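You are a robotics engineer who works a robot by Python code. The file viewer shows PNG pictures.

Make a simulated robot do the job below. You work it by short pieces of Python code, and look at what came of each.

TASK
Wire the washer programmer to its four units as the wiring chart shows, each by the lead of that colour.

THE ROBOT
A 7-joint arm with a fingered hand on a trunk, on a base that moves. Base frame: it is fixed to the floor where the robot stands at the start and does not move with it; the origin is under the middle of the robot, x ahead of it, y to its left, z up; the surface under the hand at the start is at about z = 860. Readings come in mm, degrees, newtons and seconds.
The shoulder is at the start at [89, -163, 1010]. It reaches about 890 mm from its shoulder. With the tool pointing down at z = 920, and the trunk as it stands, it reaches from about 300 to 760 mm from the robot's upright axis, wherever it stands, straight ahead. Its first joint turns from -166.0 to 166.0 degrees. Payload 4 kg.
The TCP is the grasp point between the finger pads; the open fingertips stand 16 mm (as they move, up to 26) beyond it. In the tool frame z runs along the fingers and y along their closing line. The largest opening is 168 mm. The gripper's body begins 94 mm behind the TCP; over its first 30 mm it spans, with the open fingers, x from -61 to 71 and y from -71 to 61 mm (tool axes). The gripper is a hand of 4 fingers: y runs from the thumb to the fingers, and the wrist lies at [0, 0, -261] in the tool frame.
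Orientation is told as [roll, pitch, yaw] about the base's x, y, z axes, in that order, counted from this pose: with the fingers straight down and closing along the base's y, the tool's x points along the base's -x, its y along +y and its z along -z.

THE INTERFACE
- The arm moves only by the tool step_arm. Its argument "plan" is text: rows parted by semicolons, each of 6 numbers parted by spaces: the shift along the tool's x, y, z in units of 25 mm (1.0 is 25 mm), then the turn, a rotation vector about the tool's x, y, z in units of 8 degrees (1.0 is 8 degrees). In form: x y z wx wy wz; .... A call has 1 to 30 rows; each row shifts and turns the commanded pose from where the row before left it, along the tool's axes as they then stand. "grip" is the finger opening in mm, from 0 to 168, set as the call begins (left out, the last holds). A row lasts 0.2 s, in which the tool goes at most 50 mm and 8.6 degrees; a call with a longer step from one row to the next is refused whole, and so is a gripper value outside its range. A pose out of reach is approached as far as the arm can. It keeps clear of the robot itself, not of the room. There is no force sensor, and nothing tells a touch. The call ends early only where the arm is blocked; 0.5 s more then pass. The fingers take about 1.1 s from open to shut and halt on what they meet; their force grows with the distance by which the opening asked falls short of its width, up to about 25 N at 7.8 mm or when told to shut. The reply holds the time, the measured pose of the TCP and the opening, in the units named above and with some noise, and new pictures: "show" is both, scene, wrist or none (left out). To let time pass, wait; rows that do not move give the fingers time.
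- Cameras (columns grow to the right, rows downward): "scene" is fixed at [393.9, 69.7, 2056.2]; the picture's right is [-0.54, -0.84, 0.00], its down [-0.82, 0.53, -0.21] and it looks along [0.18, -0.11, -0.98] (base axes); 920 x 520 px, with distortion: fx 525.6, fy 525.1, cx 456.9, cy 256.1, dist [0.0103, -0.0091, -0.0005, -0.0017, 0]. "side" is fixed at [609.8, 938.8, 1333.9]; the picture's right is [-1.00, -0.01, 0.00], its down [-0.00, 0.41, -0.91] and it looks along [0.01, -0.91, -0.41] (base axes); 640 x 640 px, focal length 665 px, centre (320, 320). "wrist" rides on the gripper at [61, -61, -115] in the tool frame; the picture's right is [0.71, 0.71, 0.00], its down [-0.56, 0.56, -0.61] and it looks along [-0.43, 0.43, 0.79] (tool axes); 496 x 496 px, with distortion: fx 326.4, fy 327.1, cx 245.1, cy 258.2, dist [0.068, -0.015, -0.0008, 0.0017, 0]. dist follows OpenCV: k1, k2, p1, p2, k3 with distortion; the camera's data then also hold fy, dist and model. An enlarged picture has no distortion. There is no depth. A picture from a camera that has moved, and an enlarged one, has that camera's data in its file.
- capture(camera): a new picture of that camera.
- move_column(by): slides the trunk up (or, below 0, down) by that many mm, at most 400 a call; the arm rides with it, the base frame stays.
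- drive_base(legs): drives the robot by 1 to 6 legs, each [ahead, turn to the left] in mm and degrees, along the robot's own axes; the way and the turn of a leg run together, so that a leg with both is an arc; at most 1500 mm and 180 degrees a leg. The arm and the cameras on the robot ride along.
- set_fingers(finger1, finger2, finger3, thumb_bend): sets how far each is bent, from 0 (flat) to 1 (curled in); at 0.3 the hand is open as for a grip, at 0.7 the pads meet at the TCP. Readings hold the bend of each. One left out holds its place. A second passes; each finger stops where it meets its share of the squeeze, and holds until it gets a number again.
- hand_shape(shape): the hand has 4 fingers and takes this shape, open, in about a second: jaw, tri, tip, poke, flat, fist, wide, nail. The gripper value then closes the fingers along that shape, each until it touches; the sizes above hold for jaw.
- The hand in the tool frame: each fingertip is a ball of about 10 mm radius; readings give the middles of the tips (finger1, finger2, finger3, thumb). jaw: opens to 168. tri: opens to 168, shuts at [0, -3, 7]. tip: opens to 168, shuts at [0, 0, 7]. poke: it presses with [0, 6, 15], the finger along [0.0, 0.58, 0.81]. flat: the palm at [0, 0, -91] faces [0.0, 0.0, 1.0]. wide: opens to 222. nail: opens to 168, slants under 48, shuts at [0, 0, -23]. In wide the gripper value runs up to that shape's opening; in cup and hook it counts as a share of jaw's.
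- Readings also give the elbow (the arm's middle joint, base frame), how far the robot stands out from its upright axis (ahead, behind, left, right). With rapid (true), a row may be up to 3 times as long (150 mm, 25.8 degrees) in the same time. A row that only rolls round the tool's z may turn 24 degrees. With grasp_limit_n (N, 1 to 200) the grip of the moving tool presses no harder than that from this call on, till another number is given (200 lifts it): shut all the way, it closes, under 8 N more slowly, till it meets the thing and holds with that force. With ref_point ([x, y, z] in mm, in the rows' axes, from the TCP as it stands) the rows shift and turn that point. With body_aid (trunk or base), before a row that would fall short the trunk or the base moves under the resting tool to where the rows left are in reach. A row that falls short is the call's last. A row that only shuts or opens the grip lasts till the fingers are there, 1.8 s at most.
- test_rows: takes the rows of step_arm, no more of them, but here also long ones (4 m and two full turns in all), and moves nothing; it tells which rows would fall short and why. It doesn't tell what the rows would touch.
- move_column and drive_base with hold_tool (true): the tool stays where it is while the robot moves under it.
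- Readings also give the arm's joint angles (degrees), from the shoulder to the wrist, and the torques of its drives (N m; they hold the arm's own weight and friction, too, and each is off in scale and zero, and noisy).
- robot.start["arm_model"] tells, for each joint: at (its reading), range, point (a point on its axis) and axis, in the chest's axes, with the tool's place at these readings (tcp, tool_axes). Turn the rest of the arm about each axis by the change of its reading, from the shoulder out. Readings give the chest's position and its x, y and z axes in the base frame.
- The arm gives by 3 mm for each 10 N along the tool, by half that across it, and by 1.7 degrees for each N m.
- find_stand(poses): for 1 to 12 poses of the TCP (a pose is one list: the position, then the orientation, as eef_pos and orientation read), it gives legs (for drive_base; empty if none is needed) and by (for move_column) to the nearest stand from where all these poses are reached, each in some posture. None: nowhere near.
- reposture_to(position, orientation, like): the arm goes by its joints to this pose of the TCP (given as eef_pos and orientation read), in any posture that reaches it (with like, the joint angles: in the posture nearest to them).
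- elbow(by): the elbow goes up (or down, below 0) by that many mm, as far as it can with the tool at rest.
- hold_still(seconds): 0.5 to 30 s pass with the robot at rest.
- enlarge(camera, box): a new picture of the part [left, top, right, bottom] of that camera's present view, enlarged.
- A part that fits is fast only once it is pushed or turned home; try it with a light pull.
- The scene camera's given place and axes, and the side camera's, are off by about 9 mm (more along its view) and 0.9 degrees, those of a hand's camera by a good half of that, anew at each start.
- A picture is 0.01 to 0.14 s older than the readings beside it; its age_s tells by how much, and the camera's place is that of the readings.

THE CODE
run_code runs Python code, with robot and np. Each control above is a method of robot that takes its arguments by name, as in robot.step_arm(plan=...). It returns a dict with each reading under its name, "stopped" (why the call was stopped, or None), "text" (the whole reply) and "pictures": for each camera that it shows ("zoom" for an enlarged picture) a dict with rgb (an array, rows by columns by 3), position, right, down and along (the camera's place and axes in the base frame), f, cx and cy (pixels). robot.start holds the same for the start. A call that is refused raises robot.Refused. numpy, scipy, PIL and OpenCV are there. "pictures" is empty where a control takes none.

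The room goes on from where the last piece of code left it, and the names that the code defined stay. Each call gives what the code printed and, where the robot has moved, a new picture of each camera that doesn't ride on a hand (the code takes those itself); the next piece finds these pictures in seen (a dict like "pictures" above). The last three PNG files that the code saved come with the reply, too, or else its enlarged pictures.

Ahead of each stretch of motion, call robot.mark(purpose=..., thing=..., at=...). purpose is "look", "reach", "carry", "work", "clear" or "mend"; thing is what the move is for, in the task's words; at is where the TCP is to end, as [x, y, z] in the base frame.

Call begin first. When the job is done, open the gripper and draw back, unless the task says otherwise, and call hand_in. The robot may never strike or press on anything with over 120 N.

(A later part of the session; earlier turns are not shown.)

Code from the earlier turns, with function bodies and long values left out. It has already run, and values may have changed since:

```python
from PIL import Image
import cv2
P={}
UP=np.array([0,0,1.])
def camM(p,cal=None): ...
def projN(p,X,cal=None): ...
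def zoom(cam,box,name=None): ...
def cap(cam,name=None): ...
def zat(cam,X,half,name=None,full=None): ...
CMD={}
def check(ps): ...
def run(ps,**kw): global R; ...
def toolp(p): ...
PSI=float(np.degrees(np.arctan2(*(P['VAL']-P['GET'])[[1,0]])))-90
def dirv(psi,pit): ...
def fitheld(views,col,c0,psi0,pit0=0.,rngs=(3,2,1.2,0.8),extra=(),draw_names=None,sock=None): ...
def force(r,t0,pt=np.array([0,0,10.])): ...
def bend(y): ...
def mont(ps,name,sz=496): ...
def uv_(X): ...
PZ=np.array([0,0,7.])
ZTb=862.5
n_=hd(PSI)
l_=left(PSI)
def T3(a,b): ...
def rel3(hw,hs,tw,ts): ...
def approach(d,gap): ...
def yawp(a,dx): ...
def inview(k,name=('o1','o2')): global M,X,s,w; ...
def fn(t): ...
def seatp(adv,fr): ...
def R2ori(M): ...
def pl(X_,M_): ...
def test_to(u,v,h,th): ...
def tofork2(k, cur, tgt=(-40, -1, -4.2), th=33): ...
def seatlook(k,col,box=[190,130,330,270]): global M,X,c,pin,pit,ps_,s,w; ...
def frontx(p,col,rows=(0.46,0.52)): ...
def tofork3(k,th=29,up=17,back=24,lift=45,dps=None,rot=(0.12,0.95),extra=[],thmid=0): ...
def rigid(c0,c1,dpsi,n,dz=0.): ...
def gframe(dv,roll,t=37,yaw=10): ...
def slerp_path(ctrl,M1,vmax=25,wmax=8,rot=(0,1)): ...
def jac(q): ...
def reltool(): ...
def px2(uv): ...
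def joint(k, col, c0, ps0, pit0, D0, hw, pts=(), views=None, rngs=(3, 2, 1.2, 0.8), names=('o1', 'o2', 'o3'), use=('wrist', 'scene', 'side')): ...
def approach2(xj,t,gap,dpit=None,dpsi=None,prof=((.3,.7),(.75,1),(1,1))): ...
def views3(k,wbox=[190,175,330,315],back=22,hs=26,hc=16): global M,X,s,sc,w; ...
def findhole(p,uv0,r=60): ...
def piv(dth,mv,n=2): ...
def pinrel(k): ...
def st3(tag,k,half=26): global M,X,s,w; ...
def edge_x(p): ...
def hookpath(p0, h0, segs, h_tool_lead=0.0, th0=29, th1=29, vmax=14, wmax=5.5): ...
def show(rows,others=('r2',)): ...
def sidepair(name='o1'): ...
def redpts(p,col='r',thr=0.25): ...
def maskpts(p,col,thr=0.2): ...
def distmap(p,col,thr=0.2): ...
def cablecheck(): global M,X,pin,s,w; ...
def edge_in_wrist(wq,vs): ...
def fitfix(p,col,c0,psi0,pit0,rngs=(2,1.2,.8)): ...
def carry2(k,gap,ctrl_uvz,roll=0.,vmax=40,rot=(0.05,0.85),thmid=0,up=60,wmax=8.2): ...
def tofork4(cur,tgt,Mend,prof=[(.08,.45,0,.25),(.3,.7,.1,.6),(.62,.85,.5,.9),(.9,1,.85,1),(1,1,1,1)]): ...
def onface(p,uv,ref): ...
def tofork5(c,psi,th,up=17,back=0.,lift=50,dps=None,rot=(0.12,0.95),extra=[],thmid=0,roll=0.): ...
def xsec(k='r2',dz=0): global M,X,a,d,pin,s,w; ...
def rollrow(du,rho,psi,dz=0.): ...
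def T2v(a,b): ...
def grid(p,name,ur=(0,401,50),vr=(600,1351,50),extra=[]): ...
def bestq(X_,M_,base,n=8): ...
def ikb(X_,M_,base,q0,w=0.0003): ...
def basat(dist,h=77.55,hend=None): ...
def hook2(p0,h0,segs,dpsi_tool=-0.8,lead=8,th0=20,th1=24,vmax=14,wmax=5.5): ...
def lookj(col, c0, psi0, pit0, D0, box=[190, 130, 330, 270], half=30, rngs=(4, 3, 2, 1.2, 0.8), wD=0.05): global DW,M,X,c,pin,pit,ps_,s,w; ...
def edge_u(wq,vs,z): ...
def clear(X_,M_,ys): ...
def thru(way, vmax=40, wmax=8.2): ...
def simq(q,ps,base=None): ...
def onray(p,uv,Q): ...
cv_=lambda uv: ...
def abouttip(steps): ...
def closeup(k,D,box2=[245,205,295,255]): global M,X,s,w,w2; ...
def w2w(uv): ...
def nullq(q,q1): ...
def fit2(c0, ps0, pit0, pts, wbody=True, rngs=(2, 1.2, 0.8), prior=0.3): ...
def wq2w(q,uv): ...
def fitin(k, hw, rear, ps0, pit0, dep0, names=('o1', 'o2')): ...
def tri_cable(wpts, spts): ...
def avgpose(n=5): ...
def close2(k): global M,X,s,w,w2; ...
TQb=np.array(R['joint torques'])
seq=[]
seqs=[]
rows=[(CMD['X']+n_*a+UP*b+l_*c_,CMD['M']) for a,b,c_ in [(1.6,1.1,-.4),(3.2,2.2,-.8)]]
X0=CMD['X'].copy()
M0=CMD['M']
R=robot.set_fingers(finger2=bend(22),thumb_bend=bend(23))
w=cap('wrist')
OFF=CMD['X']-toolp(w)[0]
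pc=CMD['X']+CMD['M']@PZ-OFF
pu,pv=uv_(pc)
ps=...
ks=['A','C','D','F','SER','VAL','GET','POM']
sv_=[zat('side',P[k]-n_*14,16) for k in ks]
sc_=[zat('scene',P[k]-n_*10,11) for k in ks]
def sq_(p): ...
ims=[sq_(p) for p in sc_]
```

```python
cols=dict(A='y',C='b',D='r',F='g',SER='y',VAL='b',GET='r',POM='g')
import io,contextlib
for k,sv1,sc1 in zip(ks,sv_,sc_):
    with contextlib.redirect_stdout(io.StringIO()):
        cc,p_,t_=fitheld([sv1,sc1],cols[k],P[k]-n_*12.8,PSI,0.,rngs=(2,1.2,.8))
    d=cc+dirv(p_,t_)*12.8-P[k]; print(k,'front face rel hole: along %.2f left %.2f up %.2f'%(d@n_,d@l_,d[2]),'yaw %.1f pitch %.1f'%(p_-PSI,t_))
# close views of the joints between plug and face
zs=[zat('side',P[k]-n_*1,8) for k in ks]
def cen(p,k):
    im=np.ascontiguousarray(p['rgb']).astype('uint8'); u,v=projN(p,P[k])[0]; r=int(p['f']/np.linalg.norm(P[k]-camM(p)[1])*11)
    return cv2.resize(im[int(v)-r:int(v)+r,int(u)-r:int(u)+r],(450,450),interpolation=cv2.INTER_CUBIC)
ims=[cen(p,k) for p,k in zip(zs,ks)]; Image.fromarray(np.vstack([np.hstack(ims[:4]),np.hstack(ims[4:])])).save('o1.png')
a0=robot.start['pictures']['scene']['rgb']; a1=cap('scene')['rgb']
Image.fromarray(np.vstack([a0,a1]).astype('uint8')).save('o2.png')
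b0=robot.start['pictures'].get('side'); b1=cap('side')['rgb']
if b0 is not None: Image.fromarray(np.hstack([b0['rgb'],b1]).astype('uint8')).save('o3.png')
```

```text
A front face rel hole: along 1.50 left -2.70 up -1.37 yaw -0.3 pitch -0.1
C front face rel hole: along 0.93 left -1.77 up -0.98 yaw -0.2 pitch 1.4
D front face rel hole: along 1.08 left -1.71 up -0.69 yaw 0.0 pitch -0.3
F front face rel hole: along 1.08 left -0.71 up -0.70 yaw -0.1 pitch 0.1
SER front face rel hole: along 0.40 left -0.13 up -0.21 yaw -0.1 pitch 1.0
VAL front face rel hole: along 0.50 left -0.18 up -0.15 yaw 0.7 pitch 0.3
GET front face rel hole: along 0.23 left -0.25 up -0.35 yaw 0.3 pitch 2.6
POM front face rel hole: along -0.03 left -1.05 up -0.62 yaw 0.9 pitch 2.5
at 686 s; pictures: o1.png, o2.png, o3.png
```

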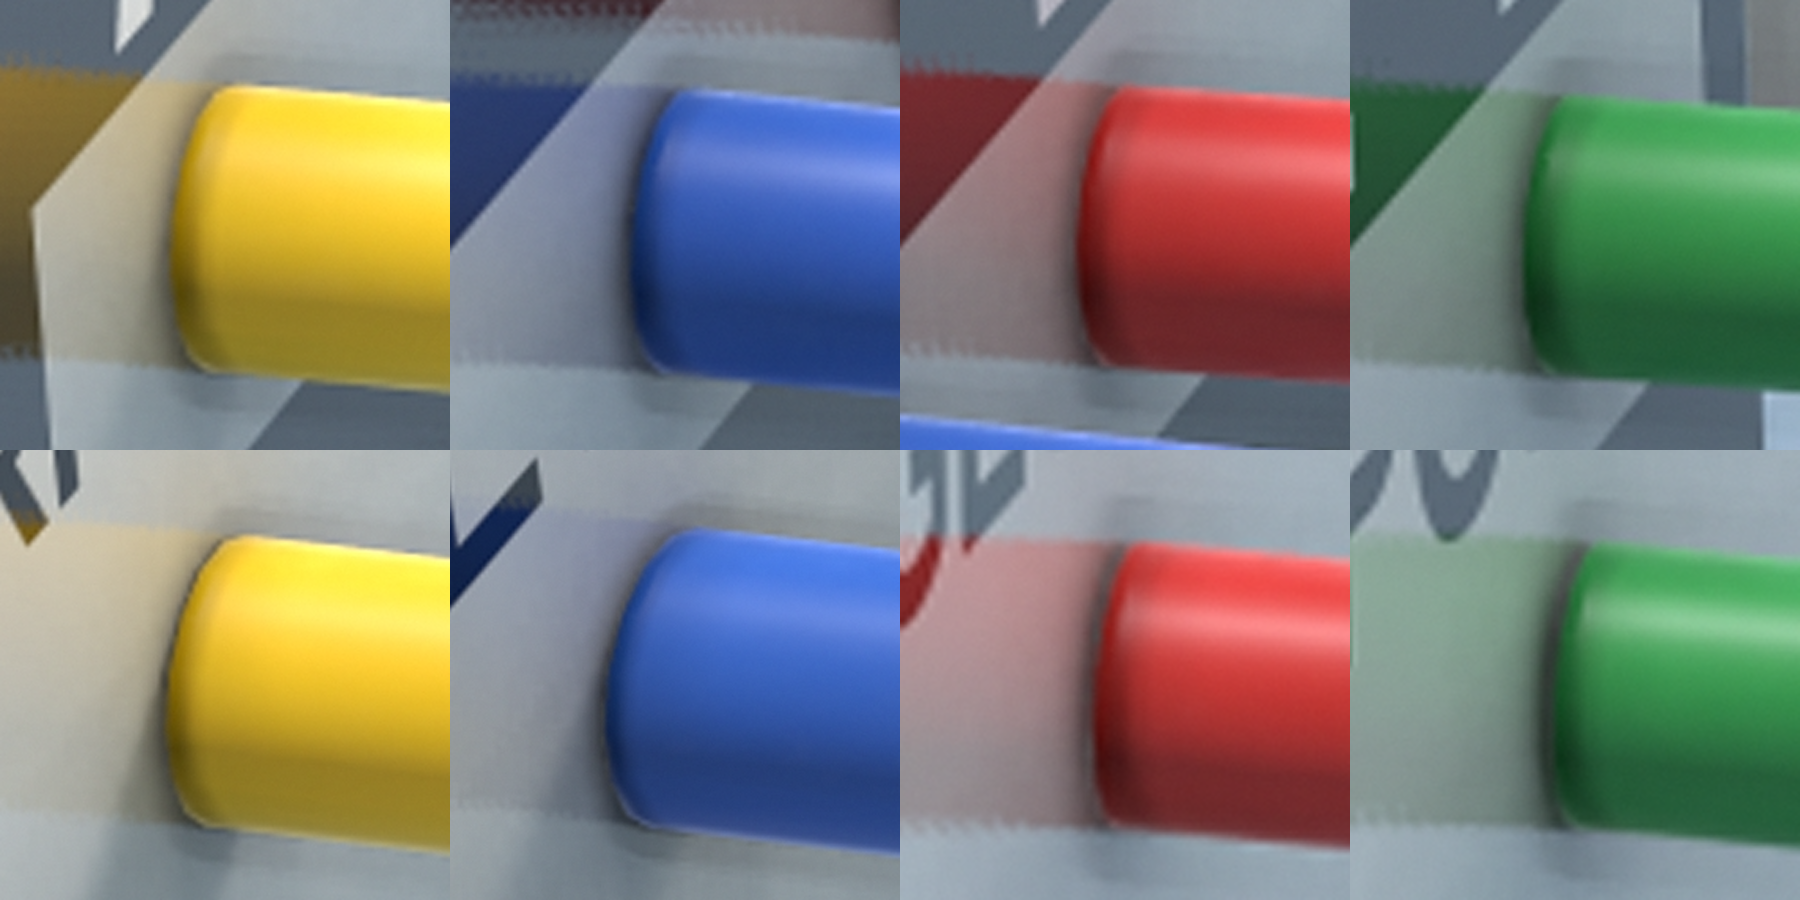

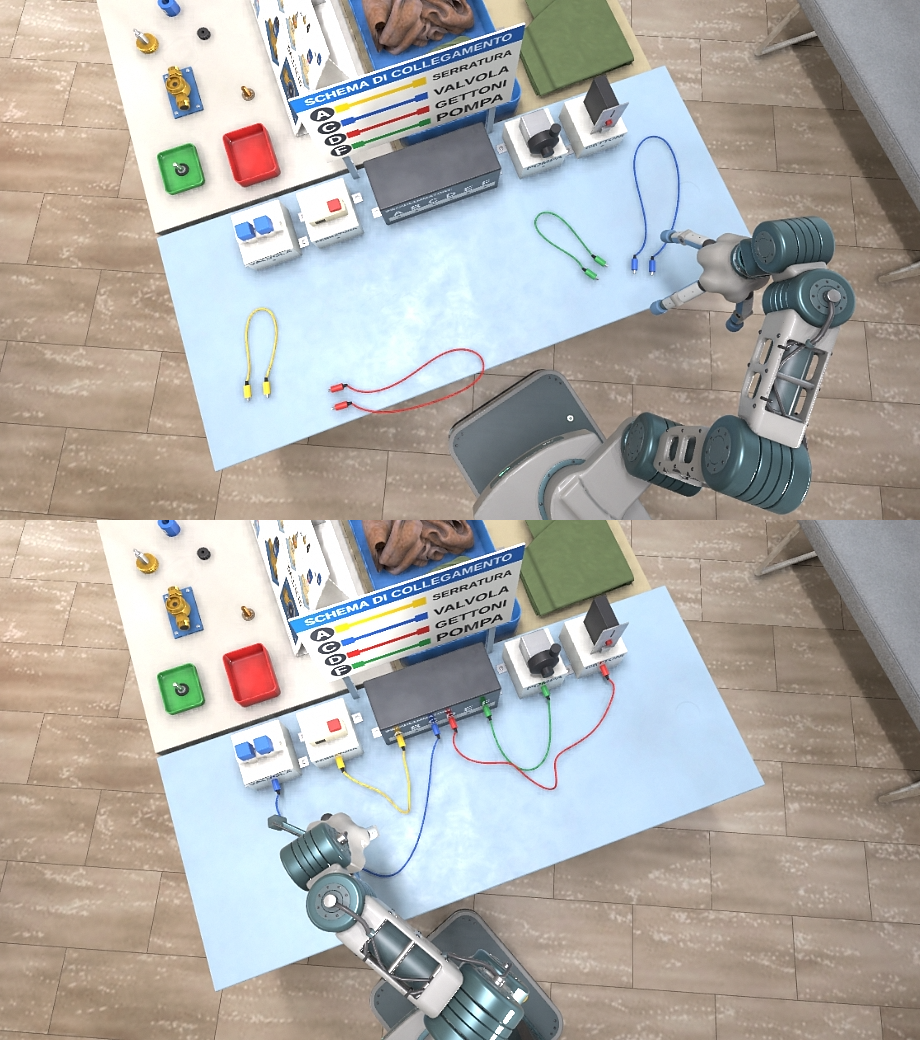

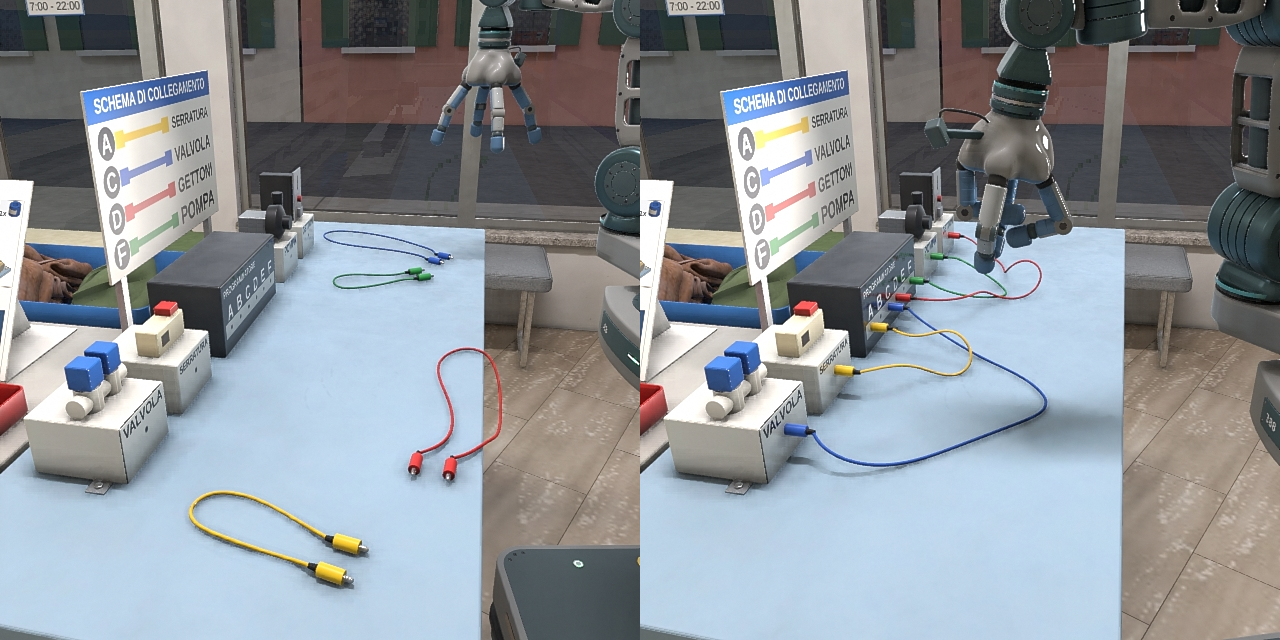

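```python
ps=thru([(140,910,232,-12.4,7,0),(100,910,245,-12.4,3,0)],vmax=16)
print(len(ps),check(ps).split('\n')[0],simq(R['joint angles'],ps)[-1].round())
robot.mark(purpose='clear',thing='open hand, away from the wired programmer',at=ps[-1][0].round().tolist())
run(ps,grip=168); R=robot.hold_still(seconds=2); print(R['text'])
sv_=[zat('side',P[k]-n_*14,16) for k in ks]
ims=[cv2.resize(np.ascontiguousarray(p['rgb']).astype('uint8'),(400,400),interpolation=cv2.INTER_AREA) for p in sv_]
Image.fromarray(np.vstack([np.hstack(ims[:4]),np.hstack(ims[4:])])).save('o1.png')
```

```text
6 every row is in reach [ 64. -77.  -7. 101.  14.  83. 109.   0.]
t 687.7 pos [517.8, 204.6, 1112.2] err [-0.42, 1.98, -2.17] [0.04, 0.2, 0.2] q [62.1, -75.3, -7.0, 100.1, 16.2, 84.3, 107.8] stopped None
clock: 689.7
eef_pos: [517.9, 204.6, 1112.3]
orientation: [0.0, 2.8, 167.8]
finger_gap: 0.1
shape: poke
bend: [0.73, 0.73, 0.73, 0.7]
fingertips: [[20.1, 0.1, -27.0], [0.1, 19.3, -27.0], [-20.9, 0.5, -25.6], [0.5, 0.0, 7.5]]
joint angles: [62.2, -75.2, -6.9, 100.0, 16.0, 84.4, 108.0]
joint torques: [-0.15, 0.33, -6.78, -5.2, 0.1, -0.07, 0.07]
elbow: [231.4, 121.9, 1354.7]
trunk travel left (down, up): [-574.0, 16.0]
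robot x, y, heading: [73.8, 244.2, 8.9]
stands out: [535.0, 261.0, 267.0, 267.0]
chest position: [70.7, 245.6, 1089.3]
chest axes: [[0.9888, 0.1492, 0.0], [-0.1492, 0.9888, 0.0], [0.0, 0.0, 1.0]]
at 690 s; pictures: scene, side, o1.png
```

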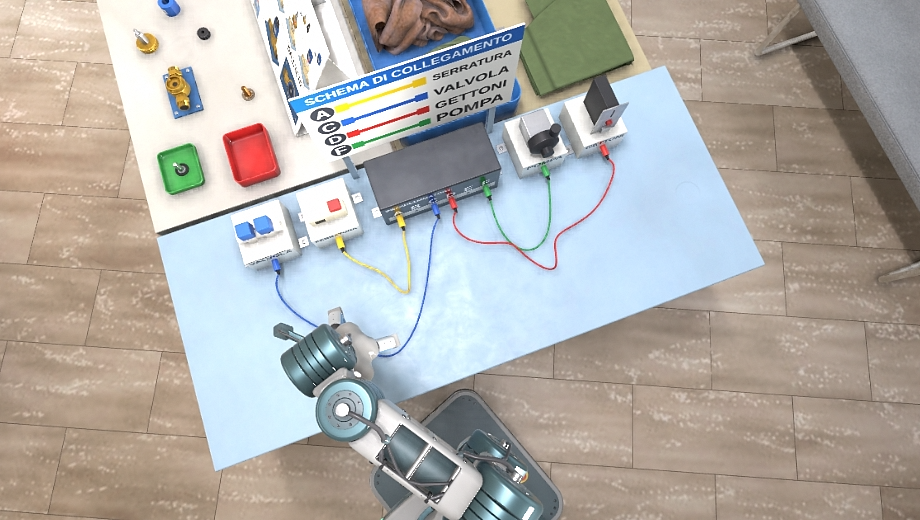

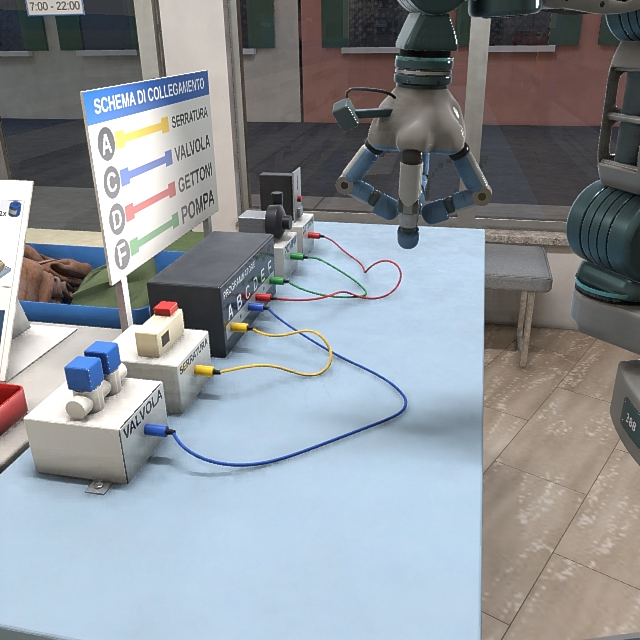

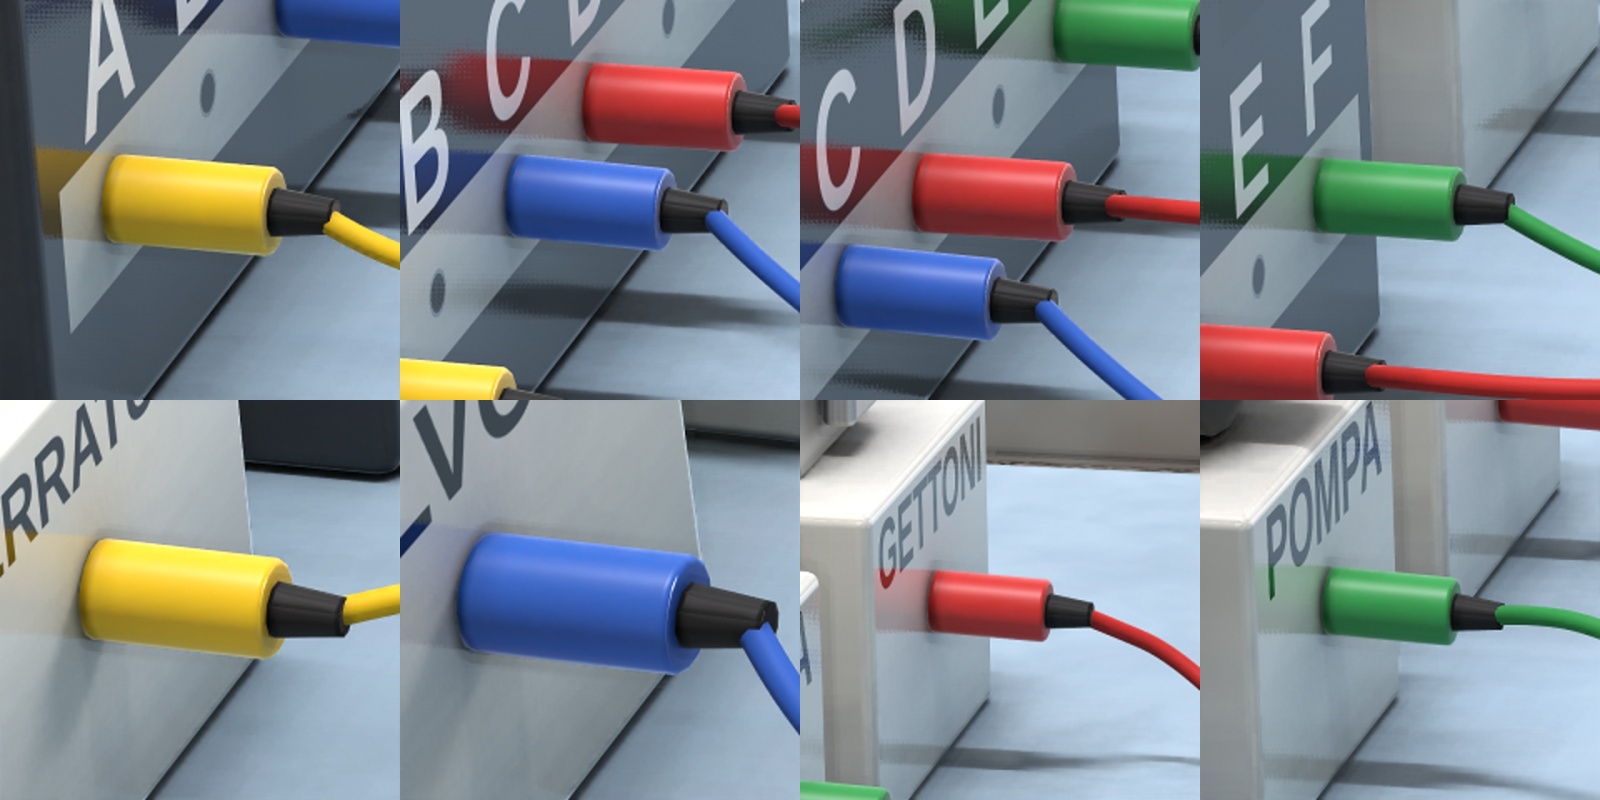

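```python
robot.mark(purpose='clear',thing='open hand, away from the wired programmer',at=[518.,205.,1112.])
R=robot.hand_shape(shape='jaw'); print(R['text'])
```

```text
clock: 690.6
eef_pos: [517.9, 204.6, 1112.3]
orientation: [0.0, 2.8, 167.8]
finger_gap: 167.1
shape: jaw
bend: [0.31, 0.31, 0.31, 0.3]
fingertips: [[91.0, 0.1, 7.7], [-0.5, 91.4, 8.1], [-90.8, 0.1, 6.9], [-0.1, -91.1, 7.3]]
joint angles: [62.2, -75.2, -6.9, 100.0, 15.9, 84.4, 108.0]
joint torques: [-0.12, 0.27, -6.76, -5.43, 0.13, -0.06, 0.05]
elbow: [231.4, 121.9, 1354.7]
trunk travel left (down, up): [-574.0, 16.0]
robot x, y, heading: [73.8, 244.2, 8.9]
stands out: [536.0, 261.0, 267.0, 267.0]
chest position: [70.7, 245.6, 1089.3]
chest axes: [[0.9888, 0.1492, 0.0], [-0.1492, 0.9888, 0.0], [0.0, 0.0, 1.0]]
at 691 s; pictures: scene, side
```

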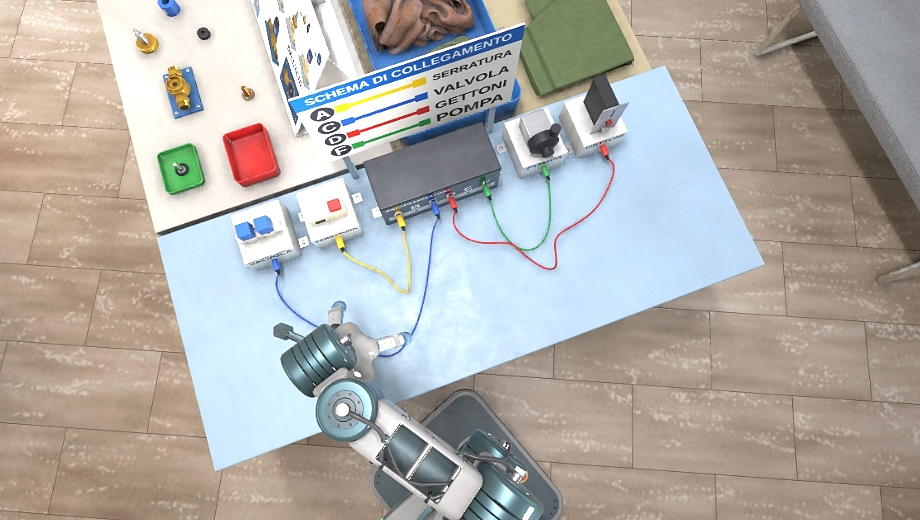

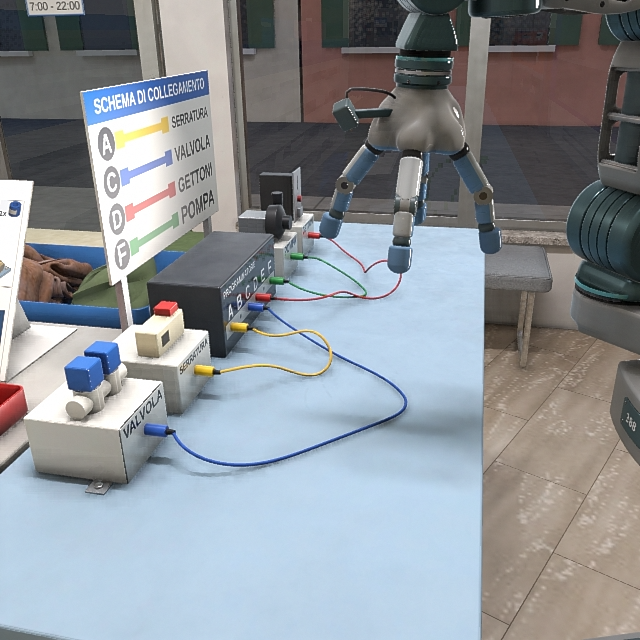

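Request:
hand_in()

```text
Handed in.
```

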